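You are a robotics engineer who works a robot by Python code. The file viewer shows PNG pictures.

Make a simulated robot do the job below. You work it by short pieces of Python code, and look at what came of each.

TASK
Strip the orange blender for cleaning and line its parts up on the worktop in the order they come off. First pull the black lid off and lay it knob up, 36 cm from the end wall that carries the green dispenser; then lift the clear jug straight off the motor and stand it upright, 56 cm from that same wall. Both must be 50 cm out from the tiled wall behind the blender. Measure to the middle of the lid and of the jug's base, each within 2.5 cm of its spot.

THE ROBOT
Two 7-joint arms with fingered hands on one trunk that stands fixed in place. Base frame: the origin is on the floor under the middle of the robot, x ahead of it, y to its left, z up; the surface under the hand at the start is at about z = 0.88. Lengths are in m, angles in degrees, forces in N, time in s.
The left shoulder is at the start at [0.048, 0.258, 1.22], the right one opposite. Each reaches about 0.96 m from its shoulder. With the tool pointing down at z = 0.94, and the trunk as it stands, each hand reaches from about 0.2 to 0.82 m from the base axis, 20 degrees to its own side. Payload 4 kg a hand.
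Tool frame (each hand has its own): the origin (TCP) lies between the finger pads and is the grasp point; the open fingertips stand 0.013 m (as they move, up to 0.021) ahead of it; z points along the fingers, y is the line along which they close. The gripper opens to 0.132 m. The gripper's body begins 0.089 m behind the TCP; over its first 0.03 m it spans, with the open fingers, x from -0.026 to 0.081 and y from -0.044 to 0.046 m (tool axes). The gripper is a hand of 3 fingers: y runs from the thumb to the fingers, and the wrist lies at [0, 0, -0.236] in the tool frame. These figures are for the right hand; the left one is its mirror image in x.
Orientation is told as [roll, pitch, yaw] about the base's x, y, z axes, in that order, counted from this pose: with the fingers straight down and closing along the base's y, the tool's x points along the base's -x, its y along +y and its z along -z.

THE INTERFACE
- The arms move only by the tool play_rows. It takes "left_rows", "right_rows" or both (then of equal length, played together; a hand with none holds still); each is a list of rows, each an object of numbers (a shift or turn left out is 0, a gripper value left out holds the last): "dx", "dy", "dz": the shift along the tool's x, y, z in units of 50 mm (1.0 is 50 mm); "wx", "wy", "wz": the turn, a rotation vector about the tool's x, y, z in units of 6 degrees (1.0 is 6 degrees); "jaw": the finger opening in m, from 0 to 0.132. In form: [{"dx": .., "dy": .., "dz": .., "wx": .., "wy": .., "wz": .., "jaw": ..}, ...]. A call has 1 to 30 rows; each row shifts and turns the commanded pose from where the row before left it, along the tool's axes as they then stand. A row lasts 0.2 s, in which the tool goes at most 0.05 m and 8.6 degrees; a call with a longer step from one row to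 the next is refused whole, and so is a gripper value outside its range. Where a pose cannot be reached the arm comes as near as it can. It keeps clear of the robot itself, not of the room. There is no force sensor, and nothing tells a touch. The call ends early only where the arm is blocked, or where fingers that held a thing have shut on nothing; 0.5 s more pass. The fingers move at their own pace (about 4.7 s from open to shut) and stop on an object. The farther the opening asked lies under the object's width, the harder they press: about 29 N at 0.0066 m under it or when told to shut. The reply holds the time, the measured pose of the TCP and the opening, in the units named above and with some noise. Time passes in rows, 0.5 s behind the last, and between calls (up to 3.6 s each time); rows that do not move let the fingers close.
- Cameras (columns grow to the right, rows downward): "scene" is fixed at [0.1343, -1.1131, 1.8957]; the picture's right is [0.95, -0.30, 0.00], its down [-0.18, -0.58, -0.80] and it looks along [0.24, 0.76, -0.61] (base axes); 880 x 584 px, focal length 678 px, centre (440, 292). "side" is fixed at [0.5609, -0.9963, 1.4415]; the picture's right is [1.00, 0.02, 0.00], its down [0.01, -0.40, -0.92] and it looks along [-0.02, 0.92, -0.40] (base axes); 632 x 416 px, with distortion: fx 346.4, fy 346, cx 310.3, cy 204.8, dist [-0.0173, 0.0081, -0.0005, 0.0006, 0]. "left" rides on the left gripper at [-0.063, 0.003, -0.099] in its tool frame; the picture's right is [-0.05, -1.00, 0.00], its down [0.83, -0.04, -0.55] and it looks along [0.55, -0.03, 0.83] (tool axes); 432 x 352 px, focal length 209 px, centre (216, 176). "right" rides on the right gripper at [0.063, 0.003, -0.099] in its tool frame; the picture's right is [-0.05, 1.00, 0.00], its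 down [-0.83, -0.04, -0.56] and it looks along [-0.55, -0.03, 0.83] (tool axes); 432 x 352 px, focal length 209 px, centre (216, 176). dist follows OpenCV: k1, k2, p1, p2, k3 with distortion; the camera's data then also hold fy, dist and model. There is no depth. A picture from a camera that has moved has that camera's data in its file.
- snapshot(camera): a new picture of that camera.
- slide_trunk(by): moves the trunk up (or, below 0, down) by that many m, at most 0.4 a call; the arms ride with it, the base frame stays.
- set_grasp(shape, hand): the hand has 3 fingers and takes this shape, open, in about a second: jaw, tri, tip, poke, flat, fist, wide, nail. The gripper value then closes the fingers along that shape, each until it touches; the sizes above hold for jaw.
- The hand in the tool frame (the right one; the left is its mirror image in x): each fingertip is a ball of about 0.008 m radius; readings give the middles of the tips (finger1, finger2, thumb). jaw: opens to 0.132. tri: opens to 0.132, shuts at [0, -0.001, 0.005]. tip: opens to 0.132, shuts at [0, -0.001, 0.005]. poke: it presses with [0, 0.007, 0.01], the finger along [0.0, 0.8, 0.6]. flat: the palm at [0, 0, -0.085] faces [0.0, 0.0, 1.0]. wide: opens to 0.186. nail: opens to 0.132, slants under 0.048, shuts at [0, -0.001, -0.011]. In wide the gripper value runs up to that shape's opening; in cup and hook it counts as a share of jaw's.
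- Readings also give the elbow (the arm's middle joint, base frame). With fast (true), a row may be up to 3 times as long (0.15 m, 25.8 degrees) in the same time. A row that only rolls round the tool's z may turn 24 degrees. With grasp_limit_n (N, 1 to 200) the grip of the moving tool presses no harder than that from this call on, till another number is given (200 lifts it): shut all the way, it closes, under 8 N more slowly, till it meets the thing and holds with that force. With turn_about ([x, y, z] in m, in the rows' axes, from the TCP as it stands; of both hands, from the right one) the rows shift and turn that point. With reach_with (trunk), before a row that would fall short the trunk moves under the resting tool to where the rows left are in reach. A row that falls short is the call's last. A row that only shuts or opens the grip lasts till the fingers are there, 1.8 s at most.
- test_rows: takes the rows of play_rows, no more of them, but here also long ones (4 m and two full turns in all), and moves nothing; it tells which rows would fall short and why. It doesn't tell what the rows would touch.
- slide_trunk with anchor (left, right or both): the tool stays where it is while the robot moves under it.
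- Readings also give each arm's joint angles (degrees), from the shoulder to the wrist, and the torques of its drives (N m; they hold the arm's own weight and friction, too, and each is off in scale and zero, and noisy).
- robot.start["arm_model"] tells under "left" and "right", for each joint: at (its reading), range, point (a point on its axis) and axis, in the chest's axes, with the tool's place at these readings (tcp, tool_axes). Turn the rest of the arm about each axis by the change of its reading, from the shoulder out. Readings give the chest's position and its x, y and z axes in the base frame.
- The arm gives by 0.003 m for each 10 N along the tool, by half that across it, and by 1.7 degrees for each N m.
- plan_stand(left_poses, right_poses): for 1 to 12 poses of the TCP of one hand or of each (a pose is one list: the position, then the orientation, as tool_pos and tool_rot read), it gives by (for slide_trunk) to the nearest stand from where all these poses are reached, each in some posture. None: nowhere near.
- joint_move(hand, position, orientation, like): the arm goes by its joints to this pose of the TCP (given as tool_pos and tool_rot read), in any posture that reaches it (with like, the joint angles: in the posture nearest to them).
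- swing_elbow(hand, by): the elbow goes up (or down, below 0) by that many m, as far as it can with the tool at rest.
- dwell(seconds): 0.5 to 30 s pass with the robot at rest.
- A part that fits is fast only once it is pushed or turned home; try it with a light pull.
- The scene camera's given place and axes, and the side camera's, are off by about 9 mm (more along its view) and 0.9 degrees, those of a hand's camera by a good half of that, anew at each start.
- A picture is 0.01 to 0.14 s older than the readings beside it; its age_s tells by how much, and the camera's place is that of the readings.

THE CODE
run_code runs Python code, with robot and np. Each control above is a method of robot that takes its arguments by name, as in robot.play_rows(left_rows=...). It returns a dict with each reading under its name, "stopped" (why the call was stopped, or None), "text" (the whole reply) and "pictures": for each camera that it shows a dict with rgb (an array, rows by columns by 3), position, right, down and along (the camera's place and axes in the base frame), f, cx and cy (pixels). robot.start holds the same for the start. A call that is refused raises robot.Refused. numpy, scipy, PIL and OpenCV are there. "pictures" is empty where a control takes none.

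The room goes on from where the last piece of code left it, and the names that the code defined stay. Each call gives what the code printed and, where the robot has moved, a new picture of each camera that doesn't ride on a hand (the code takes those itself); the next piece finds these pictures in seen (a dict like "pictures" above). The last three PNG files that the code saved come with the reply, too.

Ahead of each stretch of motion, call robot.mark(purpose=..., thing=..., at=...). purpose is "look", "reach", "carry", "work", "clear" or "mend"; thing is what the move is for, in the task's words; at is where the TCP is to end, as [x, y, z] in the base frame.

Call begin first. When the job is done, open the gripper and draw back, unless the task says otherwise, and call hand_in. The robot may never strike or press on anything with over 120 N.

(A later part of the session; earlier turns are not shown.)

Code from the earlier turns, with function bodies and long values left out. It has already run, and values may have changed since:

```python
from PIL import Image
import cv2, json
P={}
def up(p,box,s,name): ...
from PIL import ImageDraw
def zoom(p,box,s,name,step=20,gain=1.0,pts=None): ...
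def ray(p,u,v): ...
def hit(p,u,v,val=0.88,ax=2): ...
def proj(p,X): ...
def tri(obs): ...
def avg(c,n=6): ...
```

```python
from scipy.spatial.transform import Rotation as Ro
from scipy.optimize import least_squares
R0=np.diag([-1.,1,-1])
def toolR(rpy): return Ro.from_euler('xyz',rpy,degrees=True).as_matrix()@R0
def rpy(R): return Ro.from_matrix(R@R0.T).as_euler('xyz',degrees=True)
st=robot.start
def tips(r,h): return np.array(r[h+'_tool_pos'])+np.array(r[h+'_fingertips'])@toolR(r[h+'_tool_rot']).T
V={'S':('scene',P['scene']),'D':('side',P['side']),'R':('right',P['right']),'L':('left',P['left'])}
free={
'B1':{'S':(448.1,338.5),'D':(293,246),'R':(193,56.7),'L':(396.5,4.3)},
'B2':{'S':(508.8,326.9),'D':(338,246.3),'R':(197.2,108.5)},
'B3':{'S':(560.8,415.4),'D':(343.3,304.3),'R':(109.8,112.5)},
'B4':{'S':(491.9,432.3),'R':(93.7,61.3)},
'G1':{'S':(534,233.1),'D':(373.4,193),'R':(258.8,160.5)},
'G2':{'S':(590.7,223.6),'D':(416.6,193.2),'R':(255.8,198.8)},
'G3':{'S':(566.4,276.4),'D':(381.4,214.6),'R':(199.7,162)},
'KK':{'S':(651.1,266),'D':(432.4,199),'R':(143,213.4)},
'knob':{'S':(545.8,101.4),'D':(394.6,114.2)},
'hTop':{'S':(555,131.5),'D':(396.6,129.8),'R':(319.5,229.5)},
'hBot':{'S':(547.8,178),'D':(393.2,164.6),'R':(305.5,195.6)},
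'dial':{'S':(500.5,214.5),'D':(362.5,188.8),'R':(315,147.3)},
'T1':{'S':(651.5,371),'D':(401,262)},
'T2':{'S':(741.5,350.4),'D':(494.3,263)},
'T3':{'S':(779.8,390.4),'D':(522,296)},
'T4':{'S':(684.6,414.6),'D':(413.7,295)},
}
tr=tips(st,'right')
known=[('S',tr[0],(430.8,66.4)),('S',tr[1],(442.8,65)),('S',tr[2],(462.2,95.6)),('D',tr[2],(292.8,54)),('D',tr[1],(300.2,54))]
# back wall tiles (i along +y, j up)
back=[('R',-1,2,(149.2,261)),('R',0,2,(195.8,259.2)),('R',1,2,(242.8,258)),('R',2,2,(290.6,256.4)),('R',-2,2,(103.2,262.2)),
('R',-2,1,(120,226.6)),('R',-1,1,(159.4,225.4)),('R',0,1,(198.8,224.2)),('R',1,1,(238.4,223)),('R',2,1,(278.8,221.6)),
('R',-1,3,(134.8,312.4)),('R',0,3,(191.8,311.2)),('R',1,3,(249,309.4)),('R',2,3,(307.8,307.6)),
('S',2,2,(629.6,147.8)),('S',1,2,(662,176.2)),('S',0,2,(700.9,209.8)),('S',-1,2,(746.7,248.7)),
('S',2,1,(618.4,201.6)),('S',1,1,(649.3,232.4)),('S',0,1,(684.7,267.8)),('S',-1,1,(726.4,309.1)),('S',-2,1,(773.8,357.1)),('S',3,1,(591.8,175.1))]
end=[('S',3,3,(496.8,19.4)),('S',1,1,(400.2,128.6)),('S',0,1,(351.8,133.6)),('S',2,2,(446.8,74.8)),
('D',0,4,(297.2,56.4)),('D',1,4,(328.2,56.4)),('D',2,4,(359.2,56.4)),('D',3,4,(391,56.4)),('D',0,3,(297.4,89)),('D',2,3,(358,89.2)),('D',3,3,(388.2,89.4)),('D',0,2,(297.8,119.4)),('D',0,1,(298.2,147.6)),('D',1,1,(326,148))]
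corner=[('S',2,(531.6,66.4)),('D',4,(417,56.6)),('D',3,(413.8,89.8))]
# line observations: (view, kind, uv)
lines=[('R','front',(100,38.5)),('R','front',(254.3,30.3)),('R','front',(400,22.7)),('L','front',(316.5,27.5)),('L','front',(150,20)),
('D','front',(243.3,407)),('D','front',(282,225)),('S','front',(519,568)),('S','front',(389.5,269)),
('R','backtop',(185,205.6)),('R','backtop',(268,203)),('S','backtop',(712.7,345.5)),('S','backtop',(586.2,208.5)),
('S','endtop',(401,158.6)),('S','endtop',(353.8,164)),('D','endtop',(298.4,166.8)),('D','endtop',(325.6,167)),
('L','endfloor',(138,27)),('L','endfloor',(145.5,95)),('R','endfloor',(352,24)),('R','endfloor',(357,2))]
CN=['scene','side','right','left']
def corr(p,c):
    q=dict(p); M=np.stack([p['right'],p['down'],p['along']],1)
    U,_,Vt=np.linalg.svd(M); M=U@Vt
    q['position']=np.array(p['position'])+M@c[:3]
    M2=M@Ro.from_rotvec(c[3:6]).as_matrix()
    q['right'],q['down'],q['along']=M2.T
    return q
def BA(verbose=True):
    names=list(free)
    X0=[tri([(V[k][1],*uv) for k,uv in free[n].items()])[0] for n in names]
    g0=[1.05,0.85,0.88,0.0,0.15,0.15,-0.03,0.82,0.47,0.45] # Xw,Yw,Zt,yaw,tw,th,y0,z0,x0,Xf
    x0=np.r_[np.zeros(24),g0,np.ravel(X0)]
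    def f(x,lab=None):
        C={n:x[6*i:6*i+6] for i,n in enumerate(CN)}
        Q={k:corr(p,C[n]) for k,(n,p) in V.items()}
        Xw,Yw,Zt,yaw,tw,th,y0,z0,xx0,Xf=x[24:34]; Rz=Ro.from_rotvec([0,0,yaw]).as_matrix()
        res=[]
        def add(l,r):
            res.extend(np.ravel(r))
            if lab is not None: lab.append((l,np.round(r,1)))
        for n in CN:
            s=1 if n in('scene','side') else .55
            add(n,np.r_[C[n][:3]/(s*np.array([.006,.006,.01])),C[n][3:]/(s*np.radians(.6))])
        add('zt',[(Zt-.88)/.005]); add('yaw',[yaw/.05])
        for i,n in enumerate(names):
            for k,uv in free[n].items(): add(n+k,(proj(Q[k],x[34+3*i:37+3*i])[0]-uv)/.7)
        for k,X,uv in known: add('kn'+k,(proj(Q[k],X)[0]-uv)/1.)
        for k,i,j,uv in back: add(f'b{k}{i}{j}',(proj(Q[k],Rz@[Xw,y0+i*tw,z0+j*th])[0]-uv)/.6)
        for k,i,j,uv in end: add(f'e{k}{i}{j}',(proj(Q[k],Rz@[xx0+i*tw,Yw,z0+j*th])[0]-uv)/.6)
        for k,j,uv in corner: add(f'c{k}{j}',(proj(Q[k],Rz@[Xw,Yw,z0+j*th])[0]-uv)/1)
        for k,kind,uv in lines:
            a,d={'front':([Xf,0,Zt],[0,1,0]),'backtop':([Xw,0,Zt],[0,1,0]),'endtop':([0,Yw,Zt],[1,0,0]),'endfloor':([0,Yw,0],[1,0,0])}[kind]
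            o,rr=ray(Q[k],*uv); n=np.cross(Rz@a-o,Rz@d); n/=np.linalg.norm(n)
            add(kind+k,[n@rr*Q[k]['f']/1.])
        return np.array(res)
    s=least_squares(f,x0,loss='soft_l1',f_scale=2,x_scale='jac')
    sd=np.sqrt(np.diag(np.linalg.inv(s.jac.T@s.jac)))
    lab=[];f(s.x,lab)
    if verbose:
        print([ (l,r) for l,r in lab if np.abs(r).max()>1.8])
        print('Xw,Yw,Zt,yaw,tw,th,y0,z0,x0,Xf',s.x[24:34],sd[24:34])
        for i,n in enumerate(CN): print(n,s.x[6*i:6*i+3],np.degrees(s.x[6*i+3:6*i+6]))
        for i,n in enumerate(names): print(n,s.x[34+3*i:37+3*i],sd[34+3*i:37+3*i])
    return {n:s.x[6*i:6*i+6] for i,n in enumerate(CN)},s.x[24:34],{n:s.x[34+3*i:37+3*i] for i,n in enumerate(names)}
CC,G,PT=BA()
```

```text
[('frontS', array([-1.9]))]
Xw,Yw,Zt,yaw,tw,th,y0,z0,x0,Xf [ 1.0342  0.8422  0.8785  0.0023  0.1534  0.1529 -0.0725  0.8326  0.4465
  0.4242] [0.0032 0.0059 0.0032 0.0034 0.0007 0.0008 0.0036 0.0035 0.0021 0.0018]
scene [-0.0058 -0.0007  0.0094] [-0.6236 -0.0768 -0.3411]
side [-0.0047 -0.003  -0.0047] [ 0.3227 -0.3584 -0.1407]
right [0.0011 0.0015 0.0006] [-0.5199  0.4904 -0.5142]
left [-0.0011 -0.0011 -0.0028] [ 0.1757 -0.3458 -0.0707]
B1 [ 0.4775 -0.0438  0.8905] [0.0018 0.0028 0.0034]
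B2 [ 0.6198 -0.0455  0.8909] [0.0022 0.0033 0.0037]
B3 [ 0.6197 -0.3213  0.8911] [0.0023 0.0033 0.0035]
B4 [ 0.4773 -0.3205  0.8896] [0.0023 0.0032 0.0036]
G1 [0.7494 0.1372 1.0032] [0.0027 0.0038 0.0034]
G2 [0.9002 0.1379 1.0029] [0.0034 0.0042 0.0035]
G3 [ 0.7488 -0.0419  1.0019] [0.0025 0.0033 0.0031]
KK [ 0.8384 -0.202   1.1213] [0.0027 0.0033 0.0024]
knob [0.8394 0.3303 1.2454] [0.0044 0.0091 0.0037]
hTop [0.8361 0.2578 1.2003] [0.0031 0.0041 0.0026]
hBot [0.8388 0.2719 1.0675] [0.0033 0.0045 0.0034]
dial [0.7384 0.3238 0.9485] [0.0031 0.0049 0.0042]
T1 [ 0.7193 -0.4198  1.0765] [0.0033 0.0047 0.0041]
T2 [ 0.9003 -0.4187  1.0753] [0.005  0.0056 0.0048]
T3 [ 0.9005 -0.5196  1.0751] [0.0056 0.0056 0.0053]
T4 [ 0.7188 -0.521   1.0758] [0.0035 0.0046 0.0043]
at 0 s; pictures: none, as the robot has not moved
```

```python
Q={n:corr(P[n],CC[n]) for n in CN}
zoom(P['side'],(365,100,425,190),12,'a.png',step=5,gain=1.5)
zoom(P['scene'],(500,85,590,210),9,'b.png',step=5,gain=1.7)
zoom(P['side'],(160,0,632,130),3,'c.png')
```

```text
at 0 s; pictures: a.png, b.png, c.png
```

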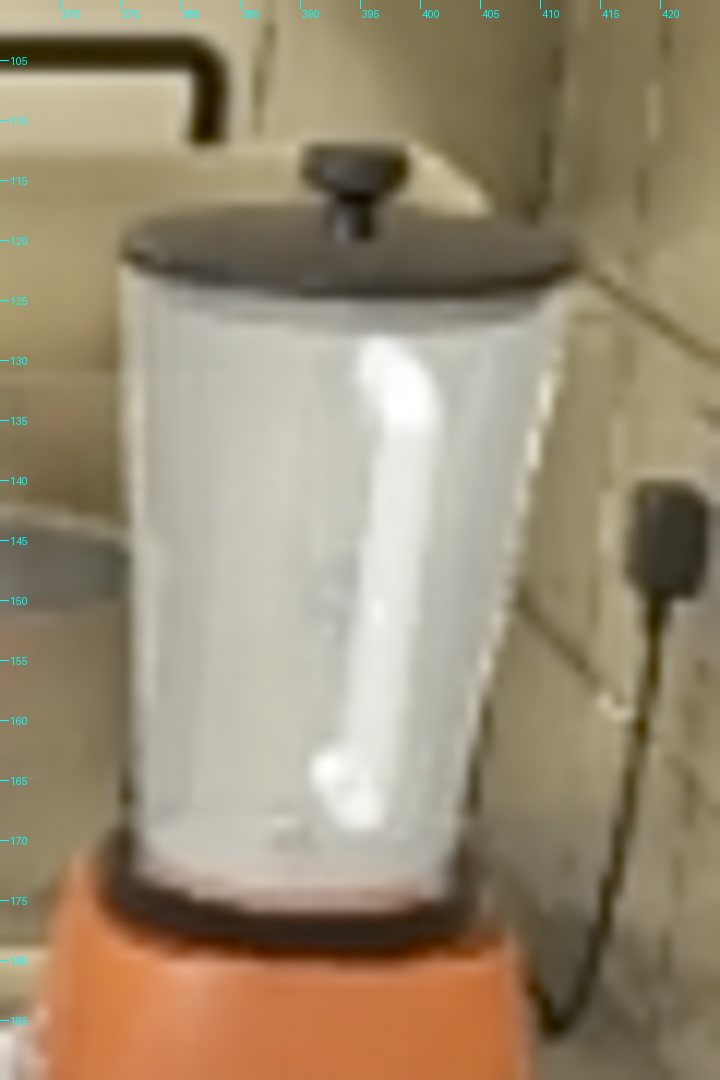

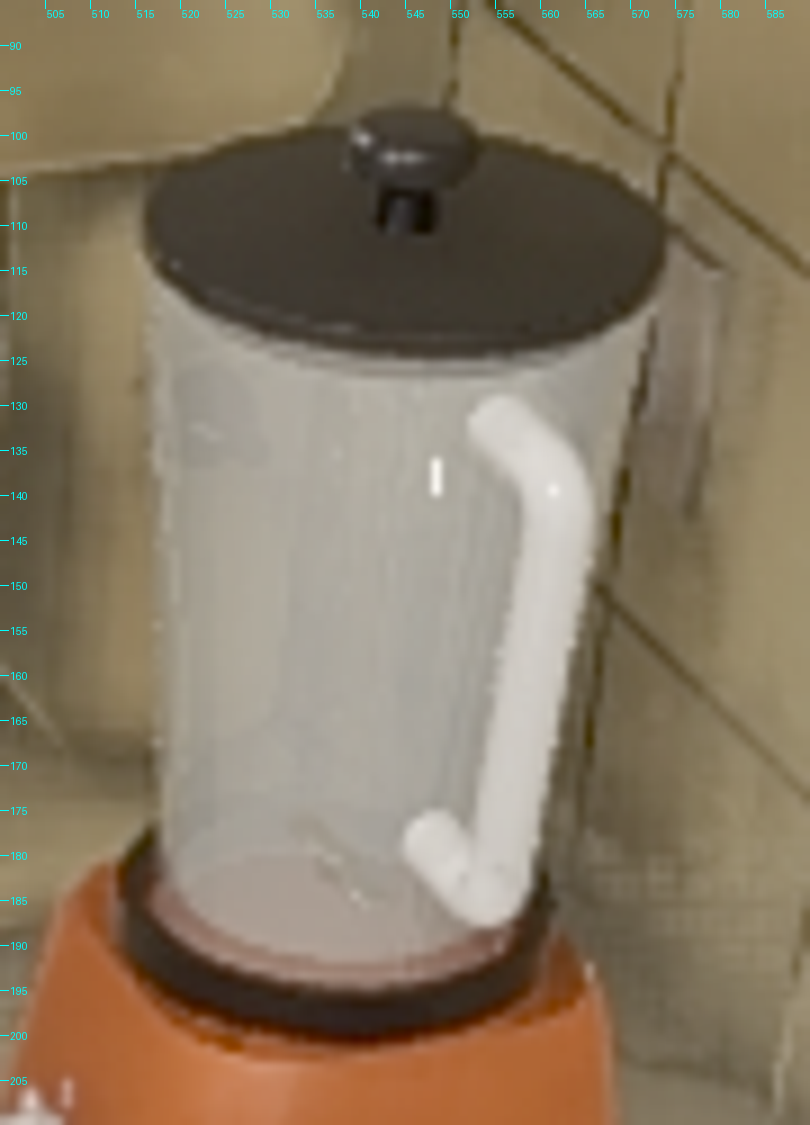

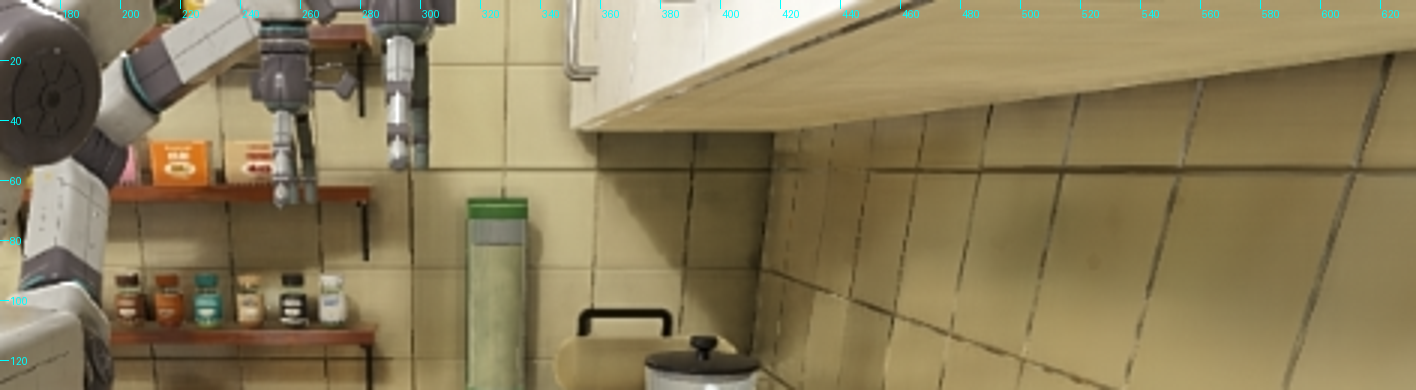

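```python
S,D,Rr,L=Q['scene'],Q['side'],Q['right'],Q['left']
print('cab corner',hit(D,350.3,43,.843,1),hit(D,418,44,.843,1), hit(D,560,26.5,1.034,0))
print('cab front from scene',hit(S,537.5,18.5,1.505), hit(S,632,84,1.505))
print('disp',tri([(S,405,111.5),(D,325.3,134)]),hit(D,316,66,.78,1),hit(D,336,66,.78,1),tri([(S,407,125),(D,325.5,141)]))
print('mixer corner',hit(S,442,196,.88),hit(D,338.5,183.5,.88),hit(Rr,386,110,.88))
print('bowl rim',tri([(S,466,131),(D,358.5,146.5)]),'head',tri([(S,442,89),(D,344.5,122)]))
print('drawers',tri([(L,32.5,51.5),(D,279,140.3)]),tri([(L,70,74.5),(D,269,151)]),'shelf',hit(D,285,109,.843,1),hit(D,283.5,63,.843,1))
def circ(c,r,n=48):
    t=np.linspace(0,2*np.pi,n,endpoint=False); return np.c_[c[0]+r*np.cos(t),c[1]+r*np.sin(t),np.full(n,c[2])]
def fitc(obs,x0):
    def f(x): return [np.linalg.norm(hit(p,u,v,x[2])[:2]-x[:2])-x[3] for p,u,v in obs]
    def g(x):
        return [np.min(np.linalg.norm(proj(p,circ(x[:3],x[3],2000))-[u,v],axis=1))*np.sign(np.linalg.norm(hit(p,u,v,x[2])[:2]-x[:2])-x[3]) for p,u,v in obs]
    s=least_squares(g,x0,diff_step=1e-4); return s.x,np.round(s.fun,1)
sb=lambda X,Y:(S,500+X/9,85+Y/9); da=lambda X,Y:(D,365+X/12,100+Y/12); rc=lambda X,Y:(Rr,90+X/5,160+Y/5)
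print('lid',fitc([sb(143,215),sb(668,245),sb(300,133),sb(560,158),sb(440,350),sb(230,305),sb(600,322),da(122,248),da(580,255),da(350,292),da(250,212),rc(1157,400),rc(1180,450),rc(1180,348)],[.839,.327,1.22,.07]))
print('collar top',fitc([sb(117,885),sb(555,905),sb(340,1005),sb(190,975),sb(490,978),da(100,875),da(480,885),da(300,925),rc(1036,125),rc(1070,72),rc(1150,38)],[.839,.327,1.03,.06]))
print('jug bottom',fitc([sb(165,880),sb(340,962),sb(220,935),da(135,865),da(455,875),rc(1070,140),rc(1100,92),rc(1150,68)],[.839,.327,1.03,.05]))
for n,ob in {'knob':[sb(414,147),da(355,170)],'stem base':[sb(406,225),da(350,235)],'hTopCorner':[sb(562,495),da(412,405),rc(1070,345)],'hBotCorner':[sb(497,897),da(358,805),rc(1012,182)],'blade':[sb(335,868),rc(1130,136)]}.items(): print(n,tri(ob))
print('knob dia',np.linalg.norm(hit(*sb(350,147),1.245)-hit(*sb(479,150),1.245)),np.linalg.norm(hit(*da(302,168),.327,1)-hit(*da(410,168),.327,1)),hit(*da(355,143),.327,1),hit(*da(355,198),.327,1))
for Y,a,b in [(320,122,568),(600,127,512),(850,135,462)]: print(hit(*da(a,Y),.327,1),hit(*da(b,Y),.327,1))
```

```text
cab corner [0.7039 0.843  1.5034] [1.029  0.843  1.4992] [ 1.034  -0.2184  1.5009]
cab front from scene [0.7052 0.1306 1.505 ] [ 0.709  -0.2217  1.505 ]
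disp (array([0.5887, 0.7355, 1.0849]), [array([ 0., -0.]), array([-0.,  0.])]) [0.5398 0.78   1.4014] [0.6352 0.78   1.4015] (array([0.5889, 0.713 , 1.0535]), [array([ 0.3, -0.4]), array([-0.2,  0.2])])
mixer corner [0.6536 0.5739 0.88  ] [0.6533 0.5746 0.88  ] [0.6523 0.5575 0.88  ]
bowl rim (array([0.7467, 0.6403, 1.0452]), [array([ 0.1, -0.1]), array([-0.1,  0.1])]) head (array([0.6823, 0.6836, 1.1575]), [array([-1.2,  1.4]), array([ 0.8, -0.8])])
drawers (array([0.3557, 0.7129, 1.057 ]), [array([-0.6, -1.2]), array([-0.4,  0. ])]) (array([0.3091, 0.6853, 1.0092]), [array([0., 0.]), array([0., 0.])]) shelf [0.3796 0.843  1.1918] [0.3784 0.843  1.4138]
lid (array([0.8382, 0.3271, 1.2218, 0.0714]), array([-0.2, -0.1,  0.5,  0.5,  0.3, -0.6,  0. , -0.1, -0.2,  0.4, -0.1,
       -0.1, -0.3,  0.6]))
collar top (array([0.8357, 0.3237, 1.0217, 0.0636]), array([-0.5,  0.3, -0.3,  0.2, -0.6,  0.3,  0. ,  0.3, -0.2,  0.4,  0.4]))
jug bottom (array([0.8429, 0.3367, 1.0204, 0.0517]), array([-0.4, -0.3, -0.2,  1.3,  0.1, -0. ,  0. , -0.1]))
knob (array([0.8392, 0.3292, 1.2457]), [array([-0.2,  0.2]), array([ 0.1, -0.1])])
stem base (array([0.8382, 0.326 , 1.2257]), [array([ 0.1, -0.1]), array([-0.,  0.])])
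hTopCorner (array([0.8395, 0.2228, 1.1939]), [array([-0.1, -0.2]), array([0.1, 0. ]), array([-0.1, -0.2])])
hBotCorner (array([0.8384, 0.2316, 1.0698]), [array([-0.6,  0.2]), array([ 0.4, -0.1]), array([-0.1,  0. ])])
blade (array([0.8305, 0.3123, 1.0386]), [array([ 0.2, -0.1]), array([-0. , -0.2])])
knob dia 0.03459205206964506 0.03343136491488434 [0.8375 0.327  1.2538] [0.839  0.327  1.2371]
[0.7694 0.327  1.1988] [0.9094 0.327  1.1996]
[0.7776 0.327  1.1086] [0.9017 0.327  1.1095]
[0.7865 0.327  1.0239] [0.8945 0.327  1.0248]
at 0 s; pictures: none, as the robot has not moved
```

```python
def Rt(tilt,yaw,roll=0):
    # tilt below horizontal; roll about tool z
    return toolR([0,-(90-tilt),yaw])@Ro.from_euler('z',roll,degrees=True).as_matrix()
def pose(p,R): return [float(v) for v in list(p)+list(rpy(R))]
def row(p0,Ra,p1,Rb,jaw=None):
    d=Ra.T@(np.array(p1)-p0)/.05; w=np.degrees(Ro.from_matrix(Ra.T@Rb).as_rotvec())/6
    r=dict(zip(['dx','dy','dz','wx','wy','wz'],map(float,np.r_[d,w])))
    if jaw is not None: r['jaw']=float(jaw)
    return r
Lp=[pose([.835,.327,1.25],Rt(45,0)),pose([.835,.327,1.28],Rt(45,0)),pose([.53,.483,.92],Rt(45,10)),pose([.834,.329,1.15],Rt(2,-25)),pose([.834,.329,1.2],Rt(2,-25)),pose([.53,.285,1.015],Rt(2,-40))]
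print(robot.plan_stand(left_poses=Lp)['text'])
for yaw in (30,40,50,60,75):
  for roll in (0,180):
    print(yaw,roll,robot.plan_stand(right_poses=[pose([.835,.222,1.13],Rt(8,yaw,roll))])['text'])
print(robot.plan_stand(left_poses=Lp,right_poses=[pose([.835,.222,1.13],Rt(8,45,0))])['text'])
```

```text
by: -0.1
30 0 by: -0.2
30 180 by: -0.2
40 0 by: -0.2
40 180 by: -0.2
50 0 by: -0.2
50 180 by: -0.2
60 0 by: -0.2
60 180 by: -0.2
75 0 by: None
75 180 by: None
by: -0.1
at 0 s; pictures: scene, side
```

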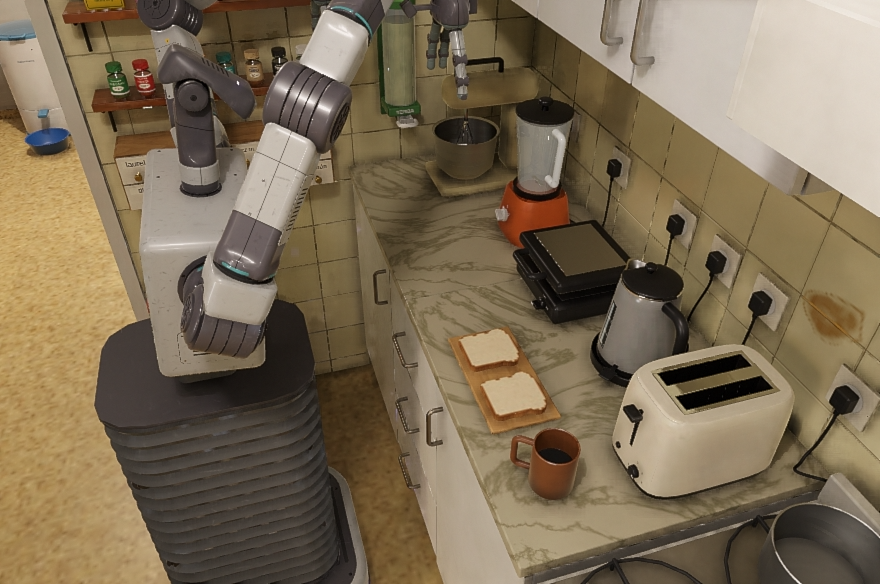

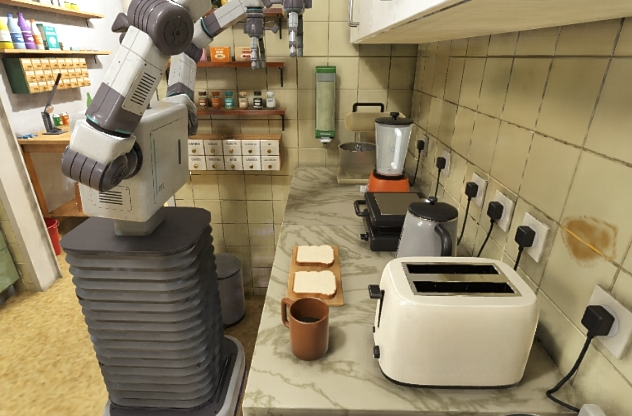

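```python
def cur(h,r=None):
    r=r or last
    return np.array(r[h+'_tool_pos']),toolR(r[h+'_tool_rot'])
last=robot.start
def longrows(h,poses):
    p,R=cur(h); out=[]
    for q,Rq in poses:
        out.append(row(p,R,q,Rq)); p,R=np.array(q),Rq
    return out
seq=[([.76,.327,1.30],Rt(45,0)),([.835,.327,1.25],Rt(45,0)),([.835,.327,1.28],Rt(45,0)),([.62,.42,1.22],Rt(45,5)),([.53,.483,.92],Rt(45,10)),([.53,.46,1.05],Rt(30,0)),([.7,.39,1.15],Rt(2,-25)),([.834,.329,1.15],Rt(2,-25)),([.834,.329,1.2],Rt(2,-25)),([.6,.29,1.15],Rt(2,-35)),([.53,.285,1.015],Rt(2,-40))]
r=robot.test_rows(left_rows=longrows('left',seq)); print(r['text']); print(r.keys())
for yaw in (30,40,50):
  for roll in (0,179,-179):
    print(yaw,roll,robot.test_rows(right_rows=longrows('right',[([.65,.08,1.25],Rt(40,yaw/2,roll/2)),([.76,.17,1.14],Rt(8,yaw,roll)),([.835,.222,1.13],Rt(8,yaw,roll))]))['text'])
```

```text
every row is in reach
left fingertips at the last pose, as now bent (base frame): [[0.58, 0.338, 1.027], [0.579, 0.339, 1.003], [0.483, 0.225, 1.015]]
dict_keys(['stopped', 'text', 'every row is in reach', 'left fingertips at the last pose, as now bent (base frame)', 'pictures'])
30 0 every row is in reach
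right fingertips at the last pose, as now bent (base frame): [[0.8, 0.287, 1.12], [0.803, 0.288, 1.143], [0.875, 0.158, 1.132]]
30 179 every row is in reach
right fingertips at the last pose, as now bent (base frame): [[0.877, 0.16, 1.145], [0.874, 0.158, 1.121], [0.8, 0.288, 1.13]]
30 -179 every row is in reach
right fingertips at the last pose, as now bent (base frame): [[0.877, 0.16, 1.142], [0.874, 0.159, 1.118], [0.8, 0.288, 1.133]]
40 0 every row is in reach
right fingertips at the last pose, as now bent (base frame): [[0.789, 0.28, 1.119], [0.792, 0.282, 1.143], [0.886, 0.166, 1.132]]
40 179 every row is in reach
right fingertips at the last pose, as now bent (base frame): [[0.887, 0.169, 1.145], [0.885, 0.166, 1.121], [0.789, 0.281, 1.13]]
40 -179 every row is in reach
right fingertips at the last pose, as now bent (base frame): [[0.887, 0.168, 1.142], [0.884, 0.166, 1.118], [0.789, 0.281, 1.133]]
50 0 every row is in reach
right fingertips at the last pose, as now bent (base frame): [[0.78, 0.271, 1.12], [0.782, 0.273, 1.143], [0.894, 0.176, 1.132]]
50 179 every row is in reach
right fingertips at the last pose, as now bent (base frame): [[0.895, 0.179, 1.145], [0.893, 0.176, 1.121], [0.779, 0.272, 1.13]]
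50 -179 every row is in reach
right fingertips at the last pose, as now bent (base frame): [[0.895, 0.178, 1.142], [0.893, 0.176, 1.119], [0.779, 0.272, 1.133]]
at 0 s; pictures: scene, side
```

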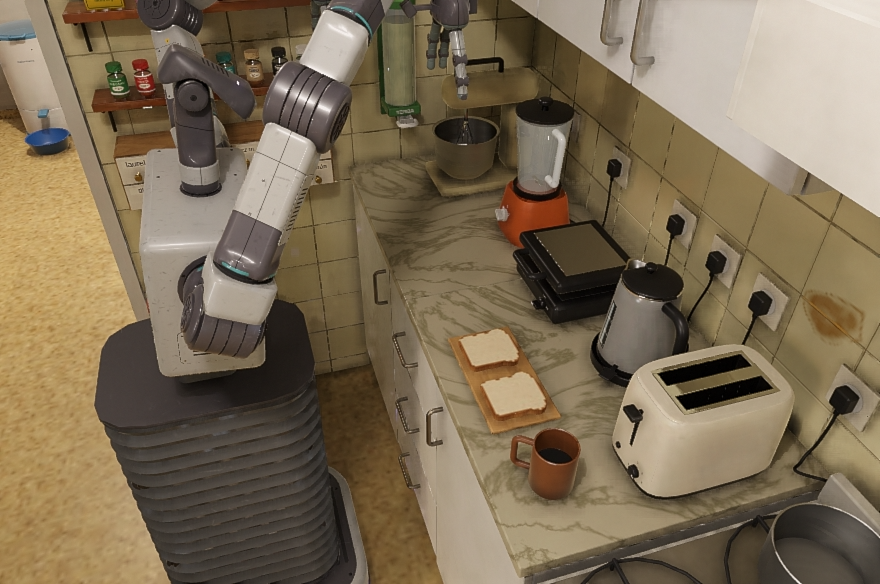

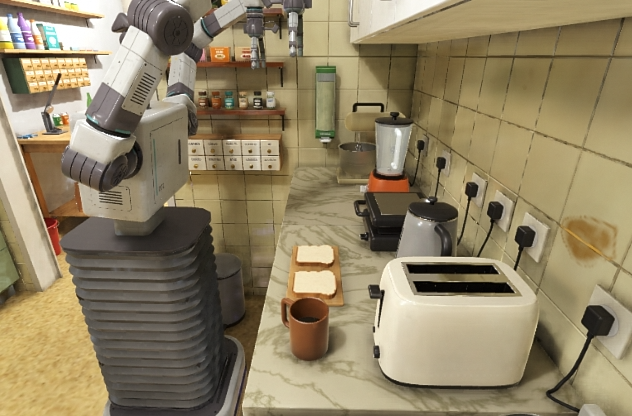

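```python
from scipy.spatial.transform import Slerp
from scipy.special import comb
rs=[robot.snapshot(camera='side') for _ in range(8)]
CMD={}
for h in ('left','right'):
    ok=[r for r in rs if h+'_tool_pos' in r] or [robot.start]
    CMD[h]=(np.mean([r[h+'_tool_pos'] for r in ok],0),toolR(np.mean([r[h+'_tool_rot'] for r in ok],0)))
def ease(n,a=.3):
    t=(np.arange(n*20)+.5)/(n*20); v=np.minimum(1,np.minimum(t,1-t)/a); v=np.sin(v*np.pi/2)
    s=np.cumsum(v); return s[19::20]/s[-1]
def path(h,pts,R1,n,jaw=None,r0=0,r1=1,start=None):
    p0,Ra=start or CMD[h]; B=np.array([p0]+[np.array(q,float) for q in pts]); k=len(B)-1
    u=np.linspace(0,1,400); C=sum(comb(k,i)*((1-u)**(k-i)*u**i)[:,None]*B[i] for i in range(k+1))
    l=np.r_[0,np.cumsum(np.linalg.norm(np.diff(C,axis=0),axis=1))]+u*1e-9; l/=l[-1]
    sl=Slerp([0,1],Ro.from_matrix([Ra,R1])); out=[]
    for s in ease(n):
        out.append((np.array([np.interp(s,l,C[:,i]) for i in range(3)]),sl(float(np.clip((s-r0)/(r1-r0),0,1))).as_matrix(),jaw))
    return out
def torows(h,pp):
    p,R=CMD[h]; out=[]
    for q,Rq,j in pp: out.append(row(p,R,q,Rq,j)); p,R=q,Rq
    return out
def show(r):
    print('t',r.get('time_s'),'stopped',r['stopped'])
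    for h in ('left','right'):
        print(h,r[h+'_tool_pos'],r[h+'_tool_rot'],'open',r[h+'_opening'],'cmd',CMD[h][0],np.round(rpy(CMD[h][1]),1),'\n  q',r[h+'_joint angles'],'tq',r[h+'_joint torques'],'elbow',r[h+'_elbow'],'\n  tips',r[h+'_fingertips'])
    print('chest',r['chest position'])
def go(left=None,right=None,test=True,**kw):
    global last
    a={}
    if left: a['left_rows']=torows('left',left)
    if right: a['right_rows']=torows('right',right)
    if test:
        t=robot.test_rows(**a)['text']
        if 'every row is in reach' not in t: print('NOT PLAYED',t); return None
    last=robot.play_rows(**a,**kw)
    if left: CMD['left']=left[-1][:2]
    if right: CMD['right']=right[-1][:2]
    show(last)
    if last['stopped']: print(last['text'])
    return last
KN=np.array([.838,.327,1.2455]); RL=Rt(45,0)
HB=np.array([.839,.226,1.13]); RR=Rt(8,40)
pl=KN-.06*RL[:,2]; pr=HB-.065*RR[:,2]
robot.mark(purpose='reach',thing='black lid (the other hand goes to steady the clear jug)',at=[float(v) for v in pl])
go(left=path('left',[[.6,.34,1.31],pl],RL,18,.06,r1=.9),right=path('right',[[.66,.08,1.17],pr],RR,18,.042,r1=.95))
P1={c:avg(c,4) for c in CN}; Q1={n:corr(P1[n],CC[n]) for n in CN}
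zoom(P1['left'],(0,0,432,352),2.6,'a.png',gain=1.5,pts=proj(Q1['left'],np.r_[circ([.838,.327,1.222],.0714),circ(KN,.0165,16)]))
zoom(P1['right'],(0,0,432,352),2.6,'b.png',pts=proj(Q1['right'],np.linspace([.8395,.2228,1.1939],[.8384,.2316,1.0698],9)))
zoom(P1['side'],(260,0,460,220),5,'c.png')
```

```text
t 4.8 stopped None
left [0.7948, 0.3273, 1.2888] [0.1, -45.1, 0.0] open 0.0597 cmd [0.7956 0.327  1.2879] [ -0. -45.  -0.] 
  q [-38.6, 143.9, 46.0, 59.7, -64.3, 52.8, -75.1] tq [21.22, 6.22, 7.65, -6.08, 0.76, -0.56, 0.0] elbow [0.2677, 0.4399, 1.4061] 
  tips [[-0.0112, 0.0378, 0.005], [0.0125, 0.0378, 0.0055], [-0.0006, -0.0391, 0.0037]]
right [0.7888, 0.1842, 1.1416] [-1.3, -82.1, 41.3] open 0.0424 cmd [0.7897 0.1846 1.139 ] [ -0. -82.  40.] 
  q [94.0, 8.5, -102.7, 65.8, -12.7, -17.8, 18.6] tq [17.61, -0.29, 14.16, -1.15, -0.18, -0.28, -0.05] elbow [0.3898, -0.2774, 1.2014] 
  tips [[0.0118, 0.0293, 0.0049], [-0.0125, 0.0295, 0.0049], [0.0002, -0.0296, 0.0034]]
chest [0.0138, 0.0012, 1.224]
at 5 s; pictures: scene, side, a.png, b.png, c.png
```

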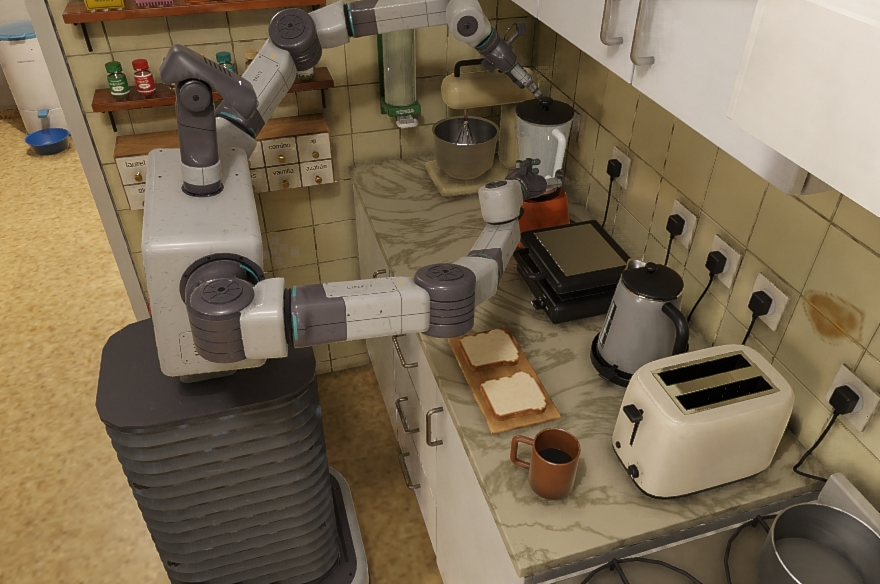

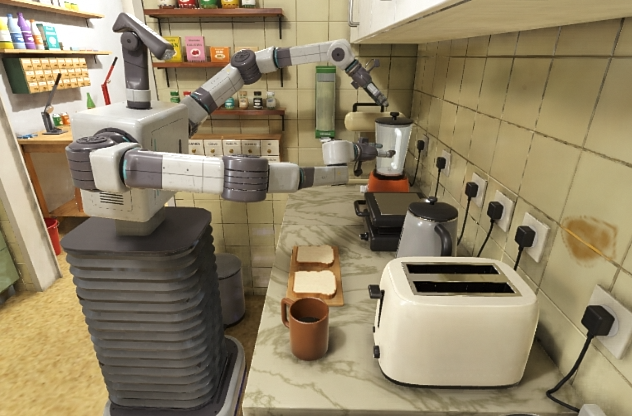

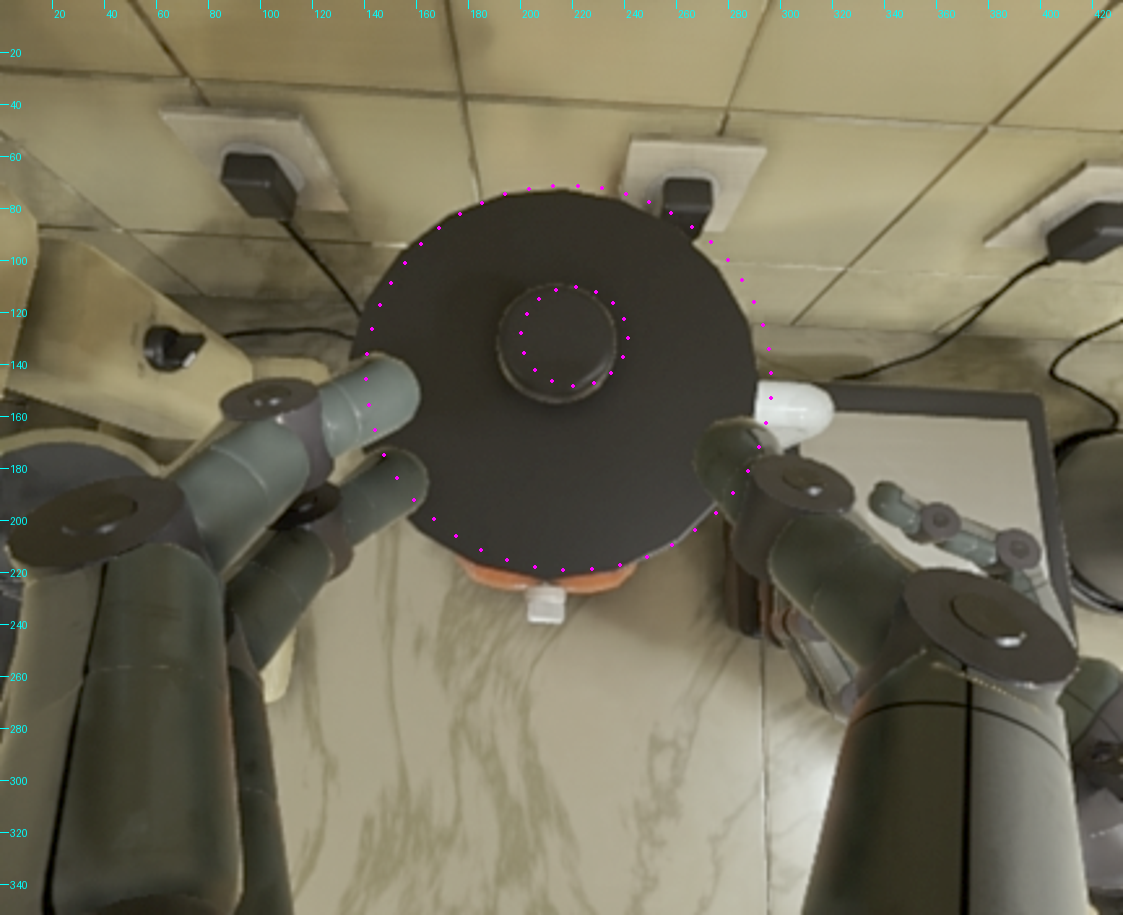

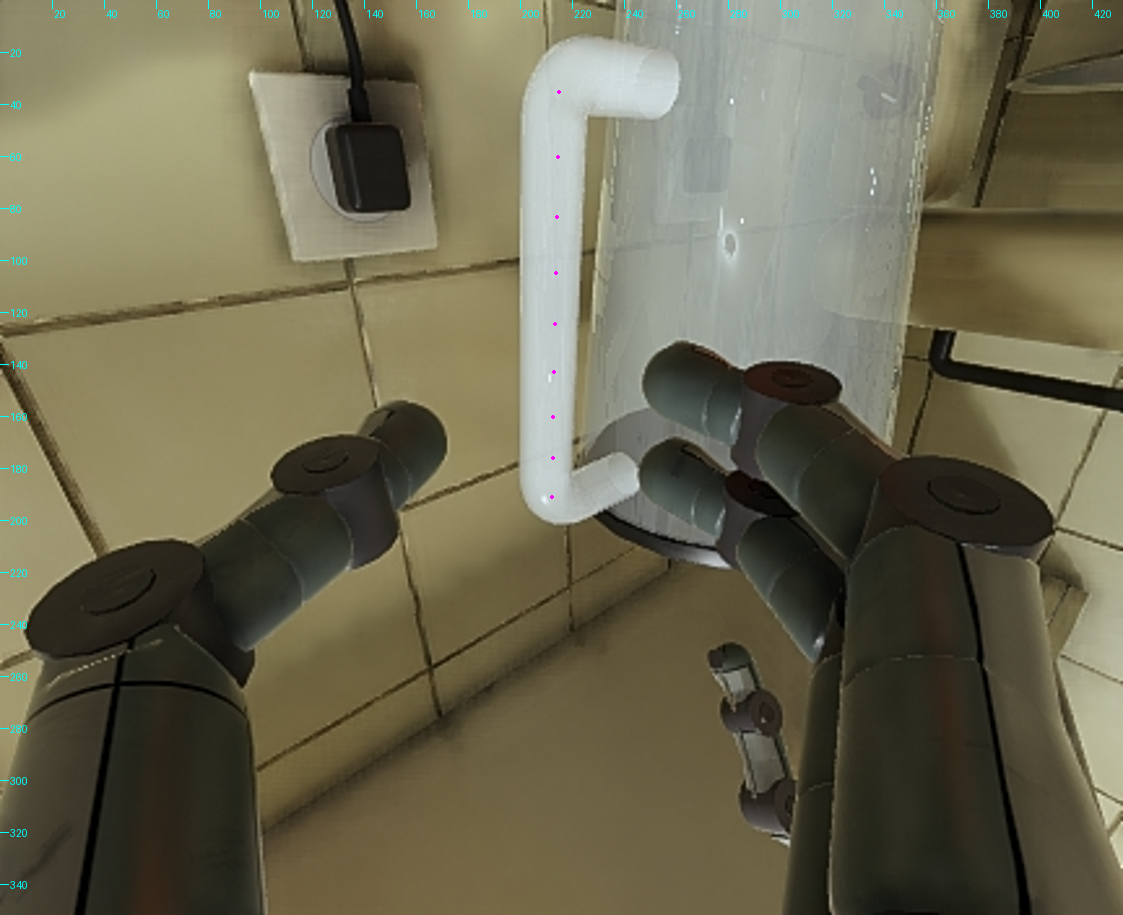

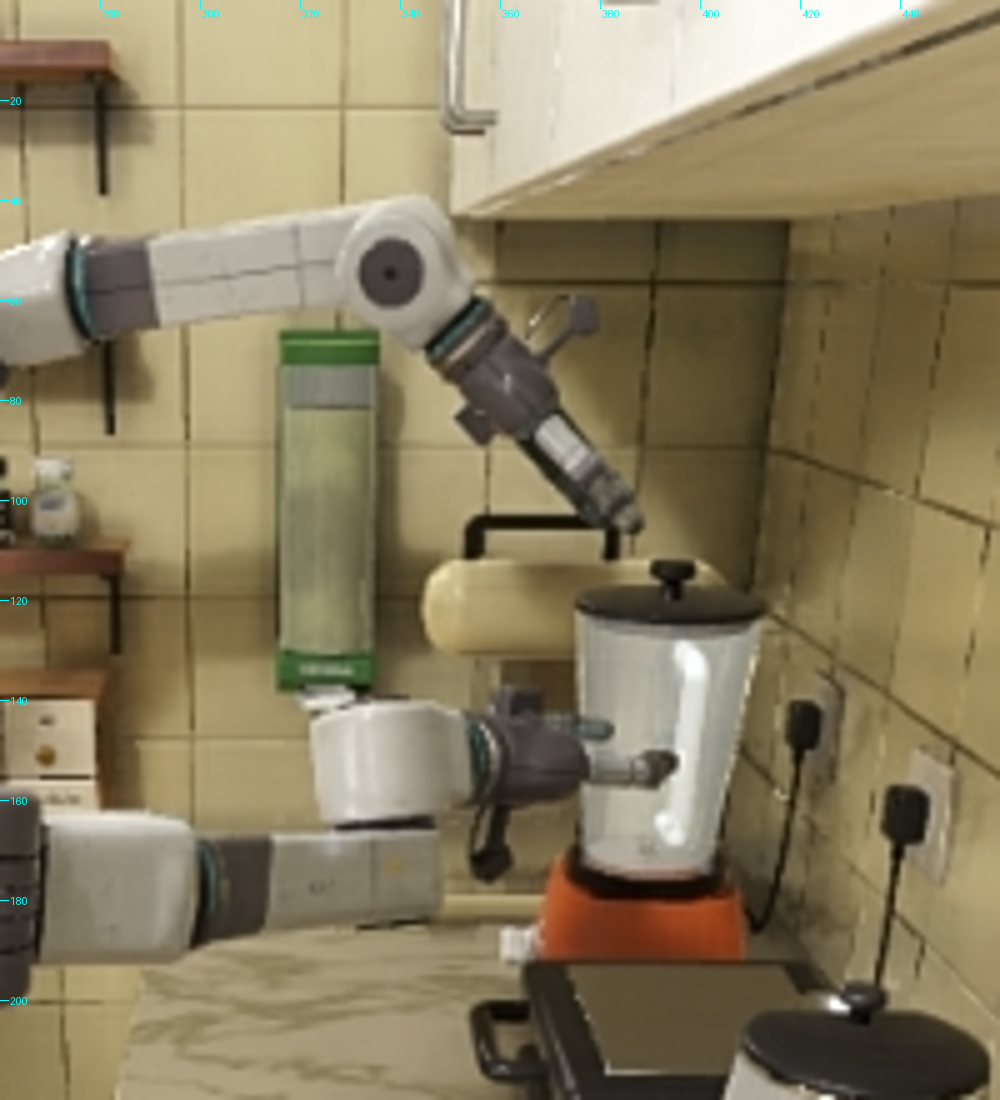

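```python
V['L1']=('left',P1['left']); V['R1']=('right',P1['right'])
def meanpose(h,n=8):
    rs=[robot.snapshot(camera='side') for _ in range(n)]
    return np.mean([r[h+'_tool_pos'] for r in rs],0),Ro.from_matrix([toolR(r[h+'_tool_rot']) for r in rs]).mean().as_matrix(),np.mean([r[h+'_fingertips'] for r in rs],0),np.mean([r[h+'_joint torques'] for r in rs],0)
p,R,ft,tq=meanpose('left'); tl=p+ft@R.T; print(p,rpy(R),ft)
p,R,ft,tq=meanpose('right'); tr=p+ft@R.T; print(p,rpy(R),ft)
known+=[('L1',tl[0],(146.5,151.5)),('L1',tl[1],(152,185.8)),('L1',tl[2],(281,176)),('R1',tr[0],(261.5,146)),('R1',tr[1],(258.5,181)),('R1',tr[2],(158,168.5)),('D',tl[2],(386.2,104.4)),('D',tr[1],(380.6,145.8))]
back+=[('L1',2,2,(282,42.7)),('L1',3,2,(178.5,37.3)),('L1',4,2,(72,30.4)),('L1',1,2,(380.8,48.5)),('R1',2,2,(135.8,108.5)),('R1',2,3,(153.8,196.5)),('R1',2,4,(165.4,255.4)),('R1',3,4,(219.2,225.8))]
free['knob']['L1']=(214.2,132); free['G2']['L1']=(1028/2.6,420/2.6)
CC,G,PT=BA()
Q={n:corr(P[n],CC[n]) for n in CN};Q1={n:corr(P1[n],CC[n]) for n in CN}
S,D,Rr,L=Q['scene'],Q['side'],Q['right'],Q['left']
l1=lambda X,Y:(Q1['left'],X/2.6,Y/2.6); r1=lambda X,Y:(Q1['right'],X/2.6,Y/2.6)
print('lid',fitc([sb(143,215),sb(668,245),sb(300,133),sb(560,158),sb(440,350),sb(230,305),sb(600,322),da(122,248),da(580,255),da(350,292),da(250,212),l1(560,189),l1(756,370),l1(350,355),l1(550,579),l1(420,236),l1(700,247),l1(690,533)],[.839,.327,1.22,.07]))
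print('knob',[hit(*l1(*q),1.246) for q in [(497,343),(618,343),(557,283),(557,403)]])
print(proj(Q1['left'],tl),proj(Q1['right'],tr))
print('bar',hit(*r1(552,270),.8385,0),hit(*r1(521,270),.8385,0),hit(*r1(580,270),.8385,0))
zoom(P1['left'],(120,60,320,240),5,'a.png',gain=2,pts=proj(Q1['left'],tl))
```

```text
Traceback (most recent call last):
  File "code11", line 6, in <module>
    p,R,ft,tq=meanpose('left'); tl=p+ft@R.T; print(p,rpy(R),ft)
              ~~~~~~~~^^^^^^^^
  File "code11", line 5, in meanpose
    return np.mean([r[h+'_tool_pos'] for r in rs],0),Ro.from_matrix([toolR(r[h+'_tool_rot']) for r in rs]).mean().as_matrix(),np.mean([r[h+'_fingertips'] for r in rs],0),np.mean([r[h+'_joint torques'] for r in rs],0)
                    ~^^^^^^^^^^^^^^^
KeyError: 'left_tool_pos'
at 5 s; pictures: none, as the robot has not moved
```

```python
tl=tips(last,'left'); tr=tips(last,'right')
known+=[('L1',tl[0],(146.5,151.5)),('L1',tl[1],(152,185.8)),('L1',tl[2],(281,176)),('R1',tr[0],(261.5,146)),('R1',tr[1],(258.5,181)),('R1',tr[2],(158,168.5)),('D',tl[2],(386.2,104.4)),('D',tr[1],(380.6,145.8))]
back+=[('L1',2,2,(282,42.7)),('L1',3,2,(178.5,37.3)),('L1',4,2,(72,30.4)),('L1',1,2,(380.8,48.5)),('R1',2,2,(135.8,108.5)),('R1',2,3,(153.8,196.5)),('R1',2,4,(165.4,255.4)),('R1',3,4,(219.2,225.8))]
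free['knob']['L1']=(214.2,132); free['G2']['L1']=(1028/2.6,420/2.6)
CC,G,PT=BA()
Q={n:corr(P[n],CC[n]) for n in CN};Q1={n:corr(P1[n],CC[n]) for n in CN}
S,D,Rr,L=Q['scene'],Q['side'],Q['right'],Q['left']
l1=lambda X,Y:(Q1['left'],X/2.6,Y/2.6); r1=lambda X,Y:(Q1['right'],X/2.6,Y/2.6)
print('lid',fitc([sb(143,215),sb(668,245),sb(300,133),sb(560,158),sb(440,350),sb(230,305),sb(600,322),da(122,248),da(580,255),da(350,292),da(250,212),l1(560,189),l1(756,370),l1(350,355),l1(550,579),l1(420,236),l1(700,247),l1(690,533)],[.839,.327,1.22,.07]))
print('knob',[hit(*l1(*q),1.246) for q in [(497,343),(618,343),(557,283),(557,403)]])
print(proj(Q1['left'],tl),proj(Q1['right'],tr))
print('bar',hit(*r1(552,270),.8385,0),hit(*r1(521,270),.8385,0),hit(*r1(580,270),.8385,0))
zoom(P1['left'],(120,60,320,240),5,'a.png',gain=2,pts=proj(Q1['left'],tl))
```

```text
[('right', array([ 0.8,  0.1,  0.3, -2. ,  0.7, -1.3])), ('G2S', array([16.4,  0.1])), ('G2D', array([ -0.7, -11.9])), ('G2R', array([-44.2,  10.1])), ('G2L1', array([-2.4, 11. ])), ('bL122', array([-2.2, -0.5])), ('frontS', array([-2.]))]
Xw,Yw,Zt,yaw,tw,th,y0,z0,x0,Xf [ 1.0337  0.8399  0.879   0.0017  0.1533  0.1527 -0.0737  0.833   0.4468
  0.4248] [0.001  0.0042 0.0021 0.0023 0.0004 0.0006 0.0026 0.0018 0.0018 0.0015]
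scene [-0.0063 -0.0015  0.0092] [-0.6653 -0.0383 -0.2935]
side [-0.0061 -0.0036 -0.0044] [ 0.3006 -0.2797 -0.1671]
right [0.0027 0.0002 0.0014] [-0.6489  0.2409 -0.4309]
left [ 0.0033 -0.006  -0.0017] [ 0.0086 -0.4653 -0.0435]
B1 [ 0.478  -0.0442  0.8906] [0.0014 0.0017 0.0021]
B2 [ 0.62   -0.0463  0.8912] [0.0016 0.0022 0.0027]
B3 [ 0.6195 -0.3221  0.8917] [0.0017 0.0022 0.0024]
B4 [ 0.4772 -0.3209  0.8895] [0.0017 0.0021 0.0025]
G1 [0.7495 0.1358 1.0037] [0.0018 0.0025 0.0025]
G2 [0.8628 0.0286 1.0743] [0.0025 0.0022 0.0019]
G3 [ 0.7488 -0.043   1.0023] [0.0017 0.0022 0.0023]
KK [ 0.8381 -0.2031  1.1218] [0.0017 0.0019 0.0017]
knob [0.8398 0.3285 1.2456] [0.0009 0.0007 0.0017]
hTop [0.8361 0.2562 1.2005] [0.0021 0.0026 0.0021]
hBot [0.8387 0.2697 1.068 ] [0.0022 0.003  0.0026]
dial [0.7386 0.3213 0.9494] [0.0022 0.0035 0.0032]
T1 [ 0.7183 -0.4216  1.078 ] [0.0028 0.004  0.0037]
T2 [ 0.8985 -0.4213  1.0774] [0.0044 0.0047 0.0044]
T3 [ 0.8982 -0.5221  1.0775] [0.0049 0.0046 0.0049]
T4 [ 0.7176 -0.5227  1.0775] [0.003  0.0038 0.0039]
lid (array([0.8402, 0.3285, 1.2211, 0.0722]), array([-0.5, -0.5,  0.1,  0.1,  0.5, -0.5,  0.1, -0.1, -0.4,  0.1,  0.1,
        0.1, -0.7,  0.3, -0.2, -0.2,  0.5,  0.6]))
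knob [array([0.8388, 0.3469, 1.246 ]), array([0.8407, 0.3097, 1.246 ]), array([0.8599, 0.3293, 1.246 ]), array([0.8205, 0.3277, 1.246 ])]
[[146.3671 151.6495]
 [151.9323 186.0472]
 [282.6099 175.1987]] [[261.7804 145.0383]
 [258.9292 181.2713]
 [157.9633 168.4214]]
bar [0.8385 0.2279 1.1149] [0.8385 0.2165 1.1136] [0.8385 0.2391 1.1162]
at 5 s; pictures: a.png
```

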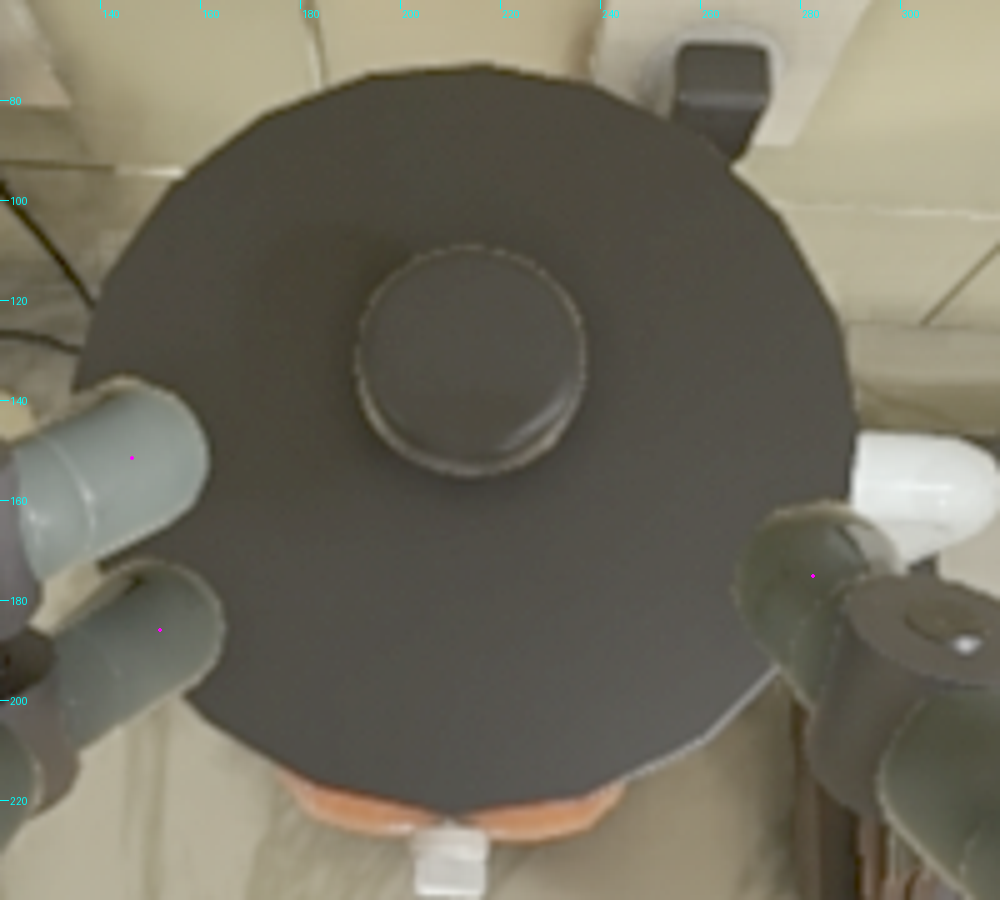

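```python
del free['G2']['L1']
CC,G,PT=BA(False); print(G,PT['knob'])
KN=np.array([.840,.3285,1.2458]); HB=np.array([.840,.228,1.13])
gl=KN-.003*RL[:,2]; gr=HB-.002*RR[:,2]
robot.mark(purpose='reach',thing='black lid (the other hand steadies the clear jug by its handle)',at=[float(v) for v in gl])
a=path('left',[gl],RL,6,.054); b=path('right',[gr],RR,6,.038)
a+=[(gl,RL,.015)]; b+=[(gr,RR,.0)]
go(left=a,right=b)
def look(cs=CN,n=3):
    return {c:corr(avg(c,n),CC[c]) for c in cs}
Q2=look()
zoom(Q2['left'],(0,0,432,352),2.6,'a.png',gain=1.8)
zoom(Q2['right'],(0,0,432,352),2.6,'b.png')
zoom(Q2['side'],(320,30,440,200),7,'c.png',gain=1.3)
```

```text
[ 1.0336  0.8393  0.8788  0.0026  0.1532  0.1527 -0.0739  0.8331  0.4472
  0.4246] [0.8398 0.3285 1.2456]
t 8.0 stopped None
left [0.8363, 0.3277, 1.2474] [-0.3, -45.0, 0.1] open 0.0273 cmd [0.8379 0.3285 1.2479] [  0. -45.   0.] 
  q [-50.0, 146.0, 55.4, 50.6, -69.1, 52.3, -77.4] tq [24.25, 2.38, 6.93, -5.83, 0.25, -0.48, -0.05] elbow [0.3034, 0.4283, 1.3685] 
  tips [[-0.0126, 0.0219, 0.0053], [0.0122, 0.0179, 0.0036], [0.0004, -0.0211, 0.0029]]
right [0.8396, 0.2265, 1.1311] [-0.3, -82.0, 40.2] open 0.0139 cmd [0.8385 0.2267 1.1303] [  0. -82.  40.] 
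  q [87.5, -7.8, -94.1, 36.6, -17.4, -4.9, 14.9] tq [18.75, 1.14, 9.59, -0.69, 0.04, -0.84, -0.13] elbow [0.3739, -0.1789, 1.1687] 
  tips [[0.0117, 0.0153, 0.0058], [-0.0125, 0.0117, 0.0052], [-0.0009, -0.0139, 0.0031]]
chest [0.0151, 0.0008, 1.2239]
at 8 s; pictures: scene, side, a.png, b.png, c.png
```

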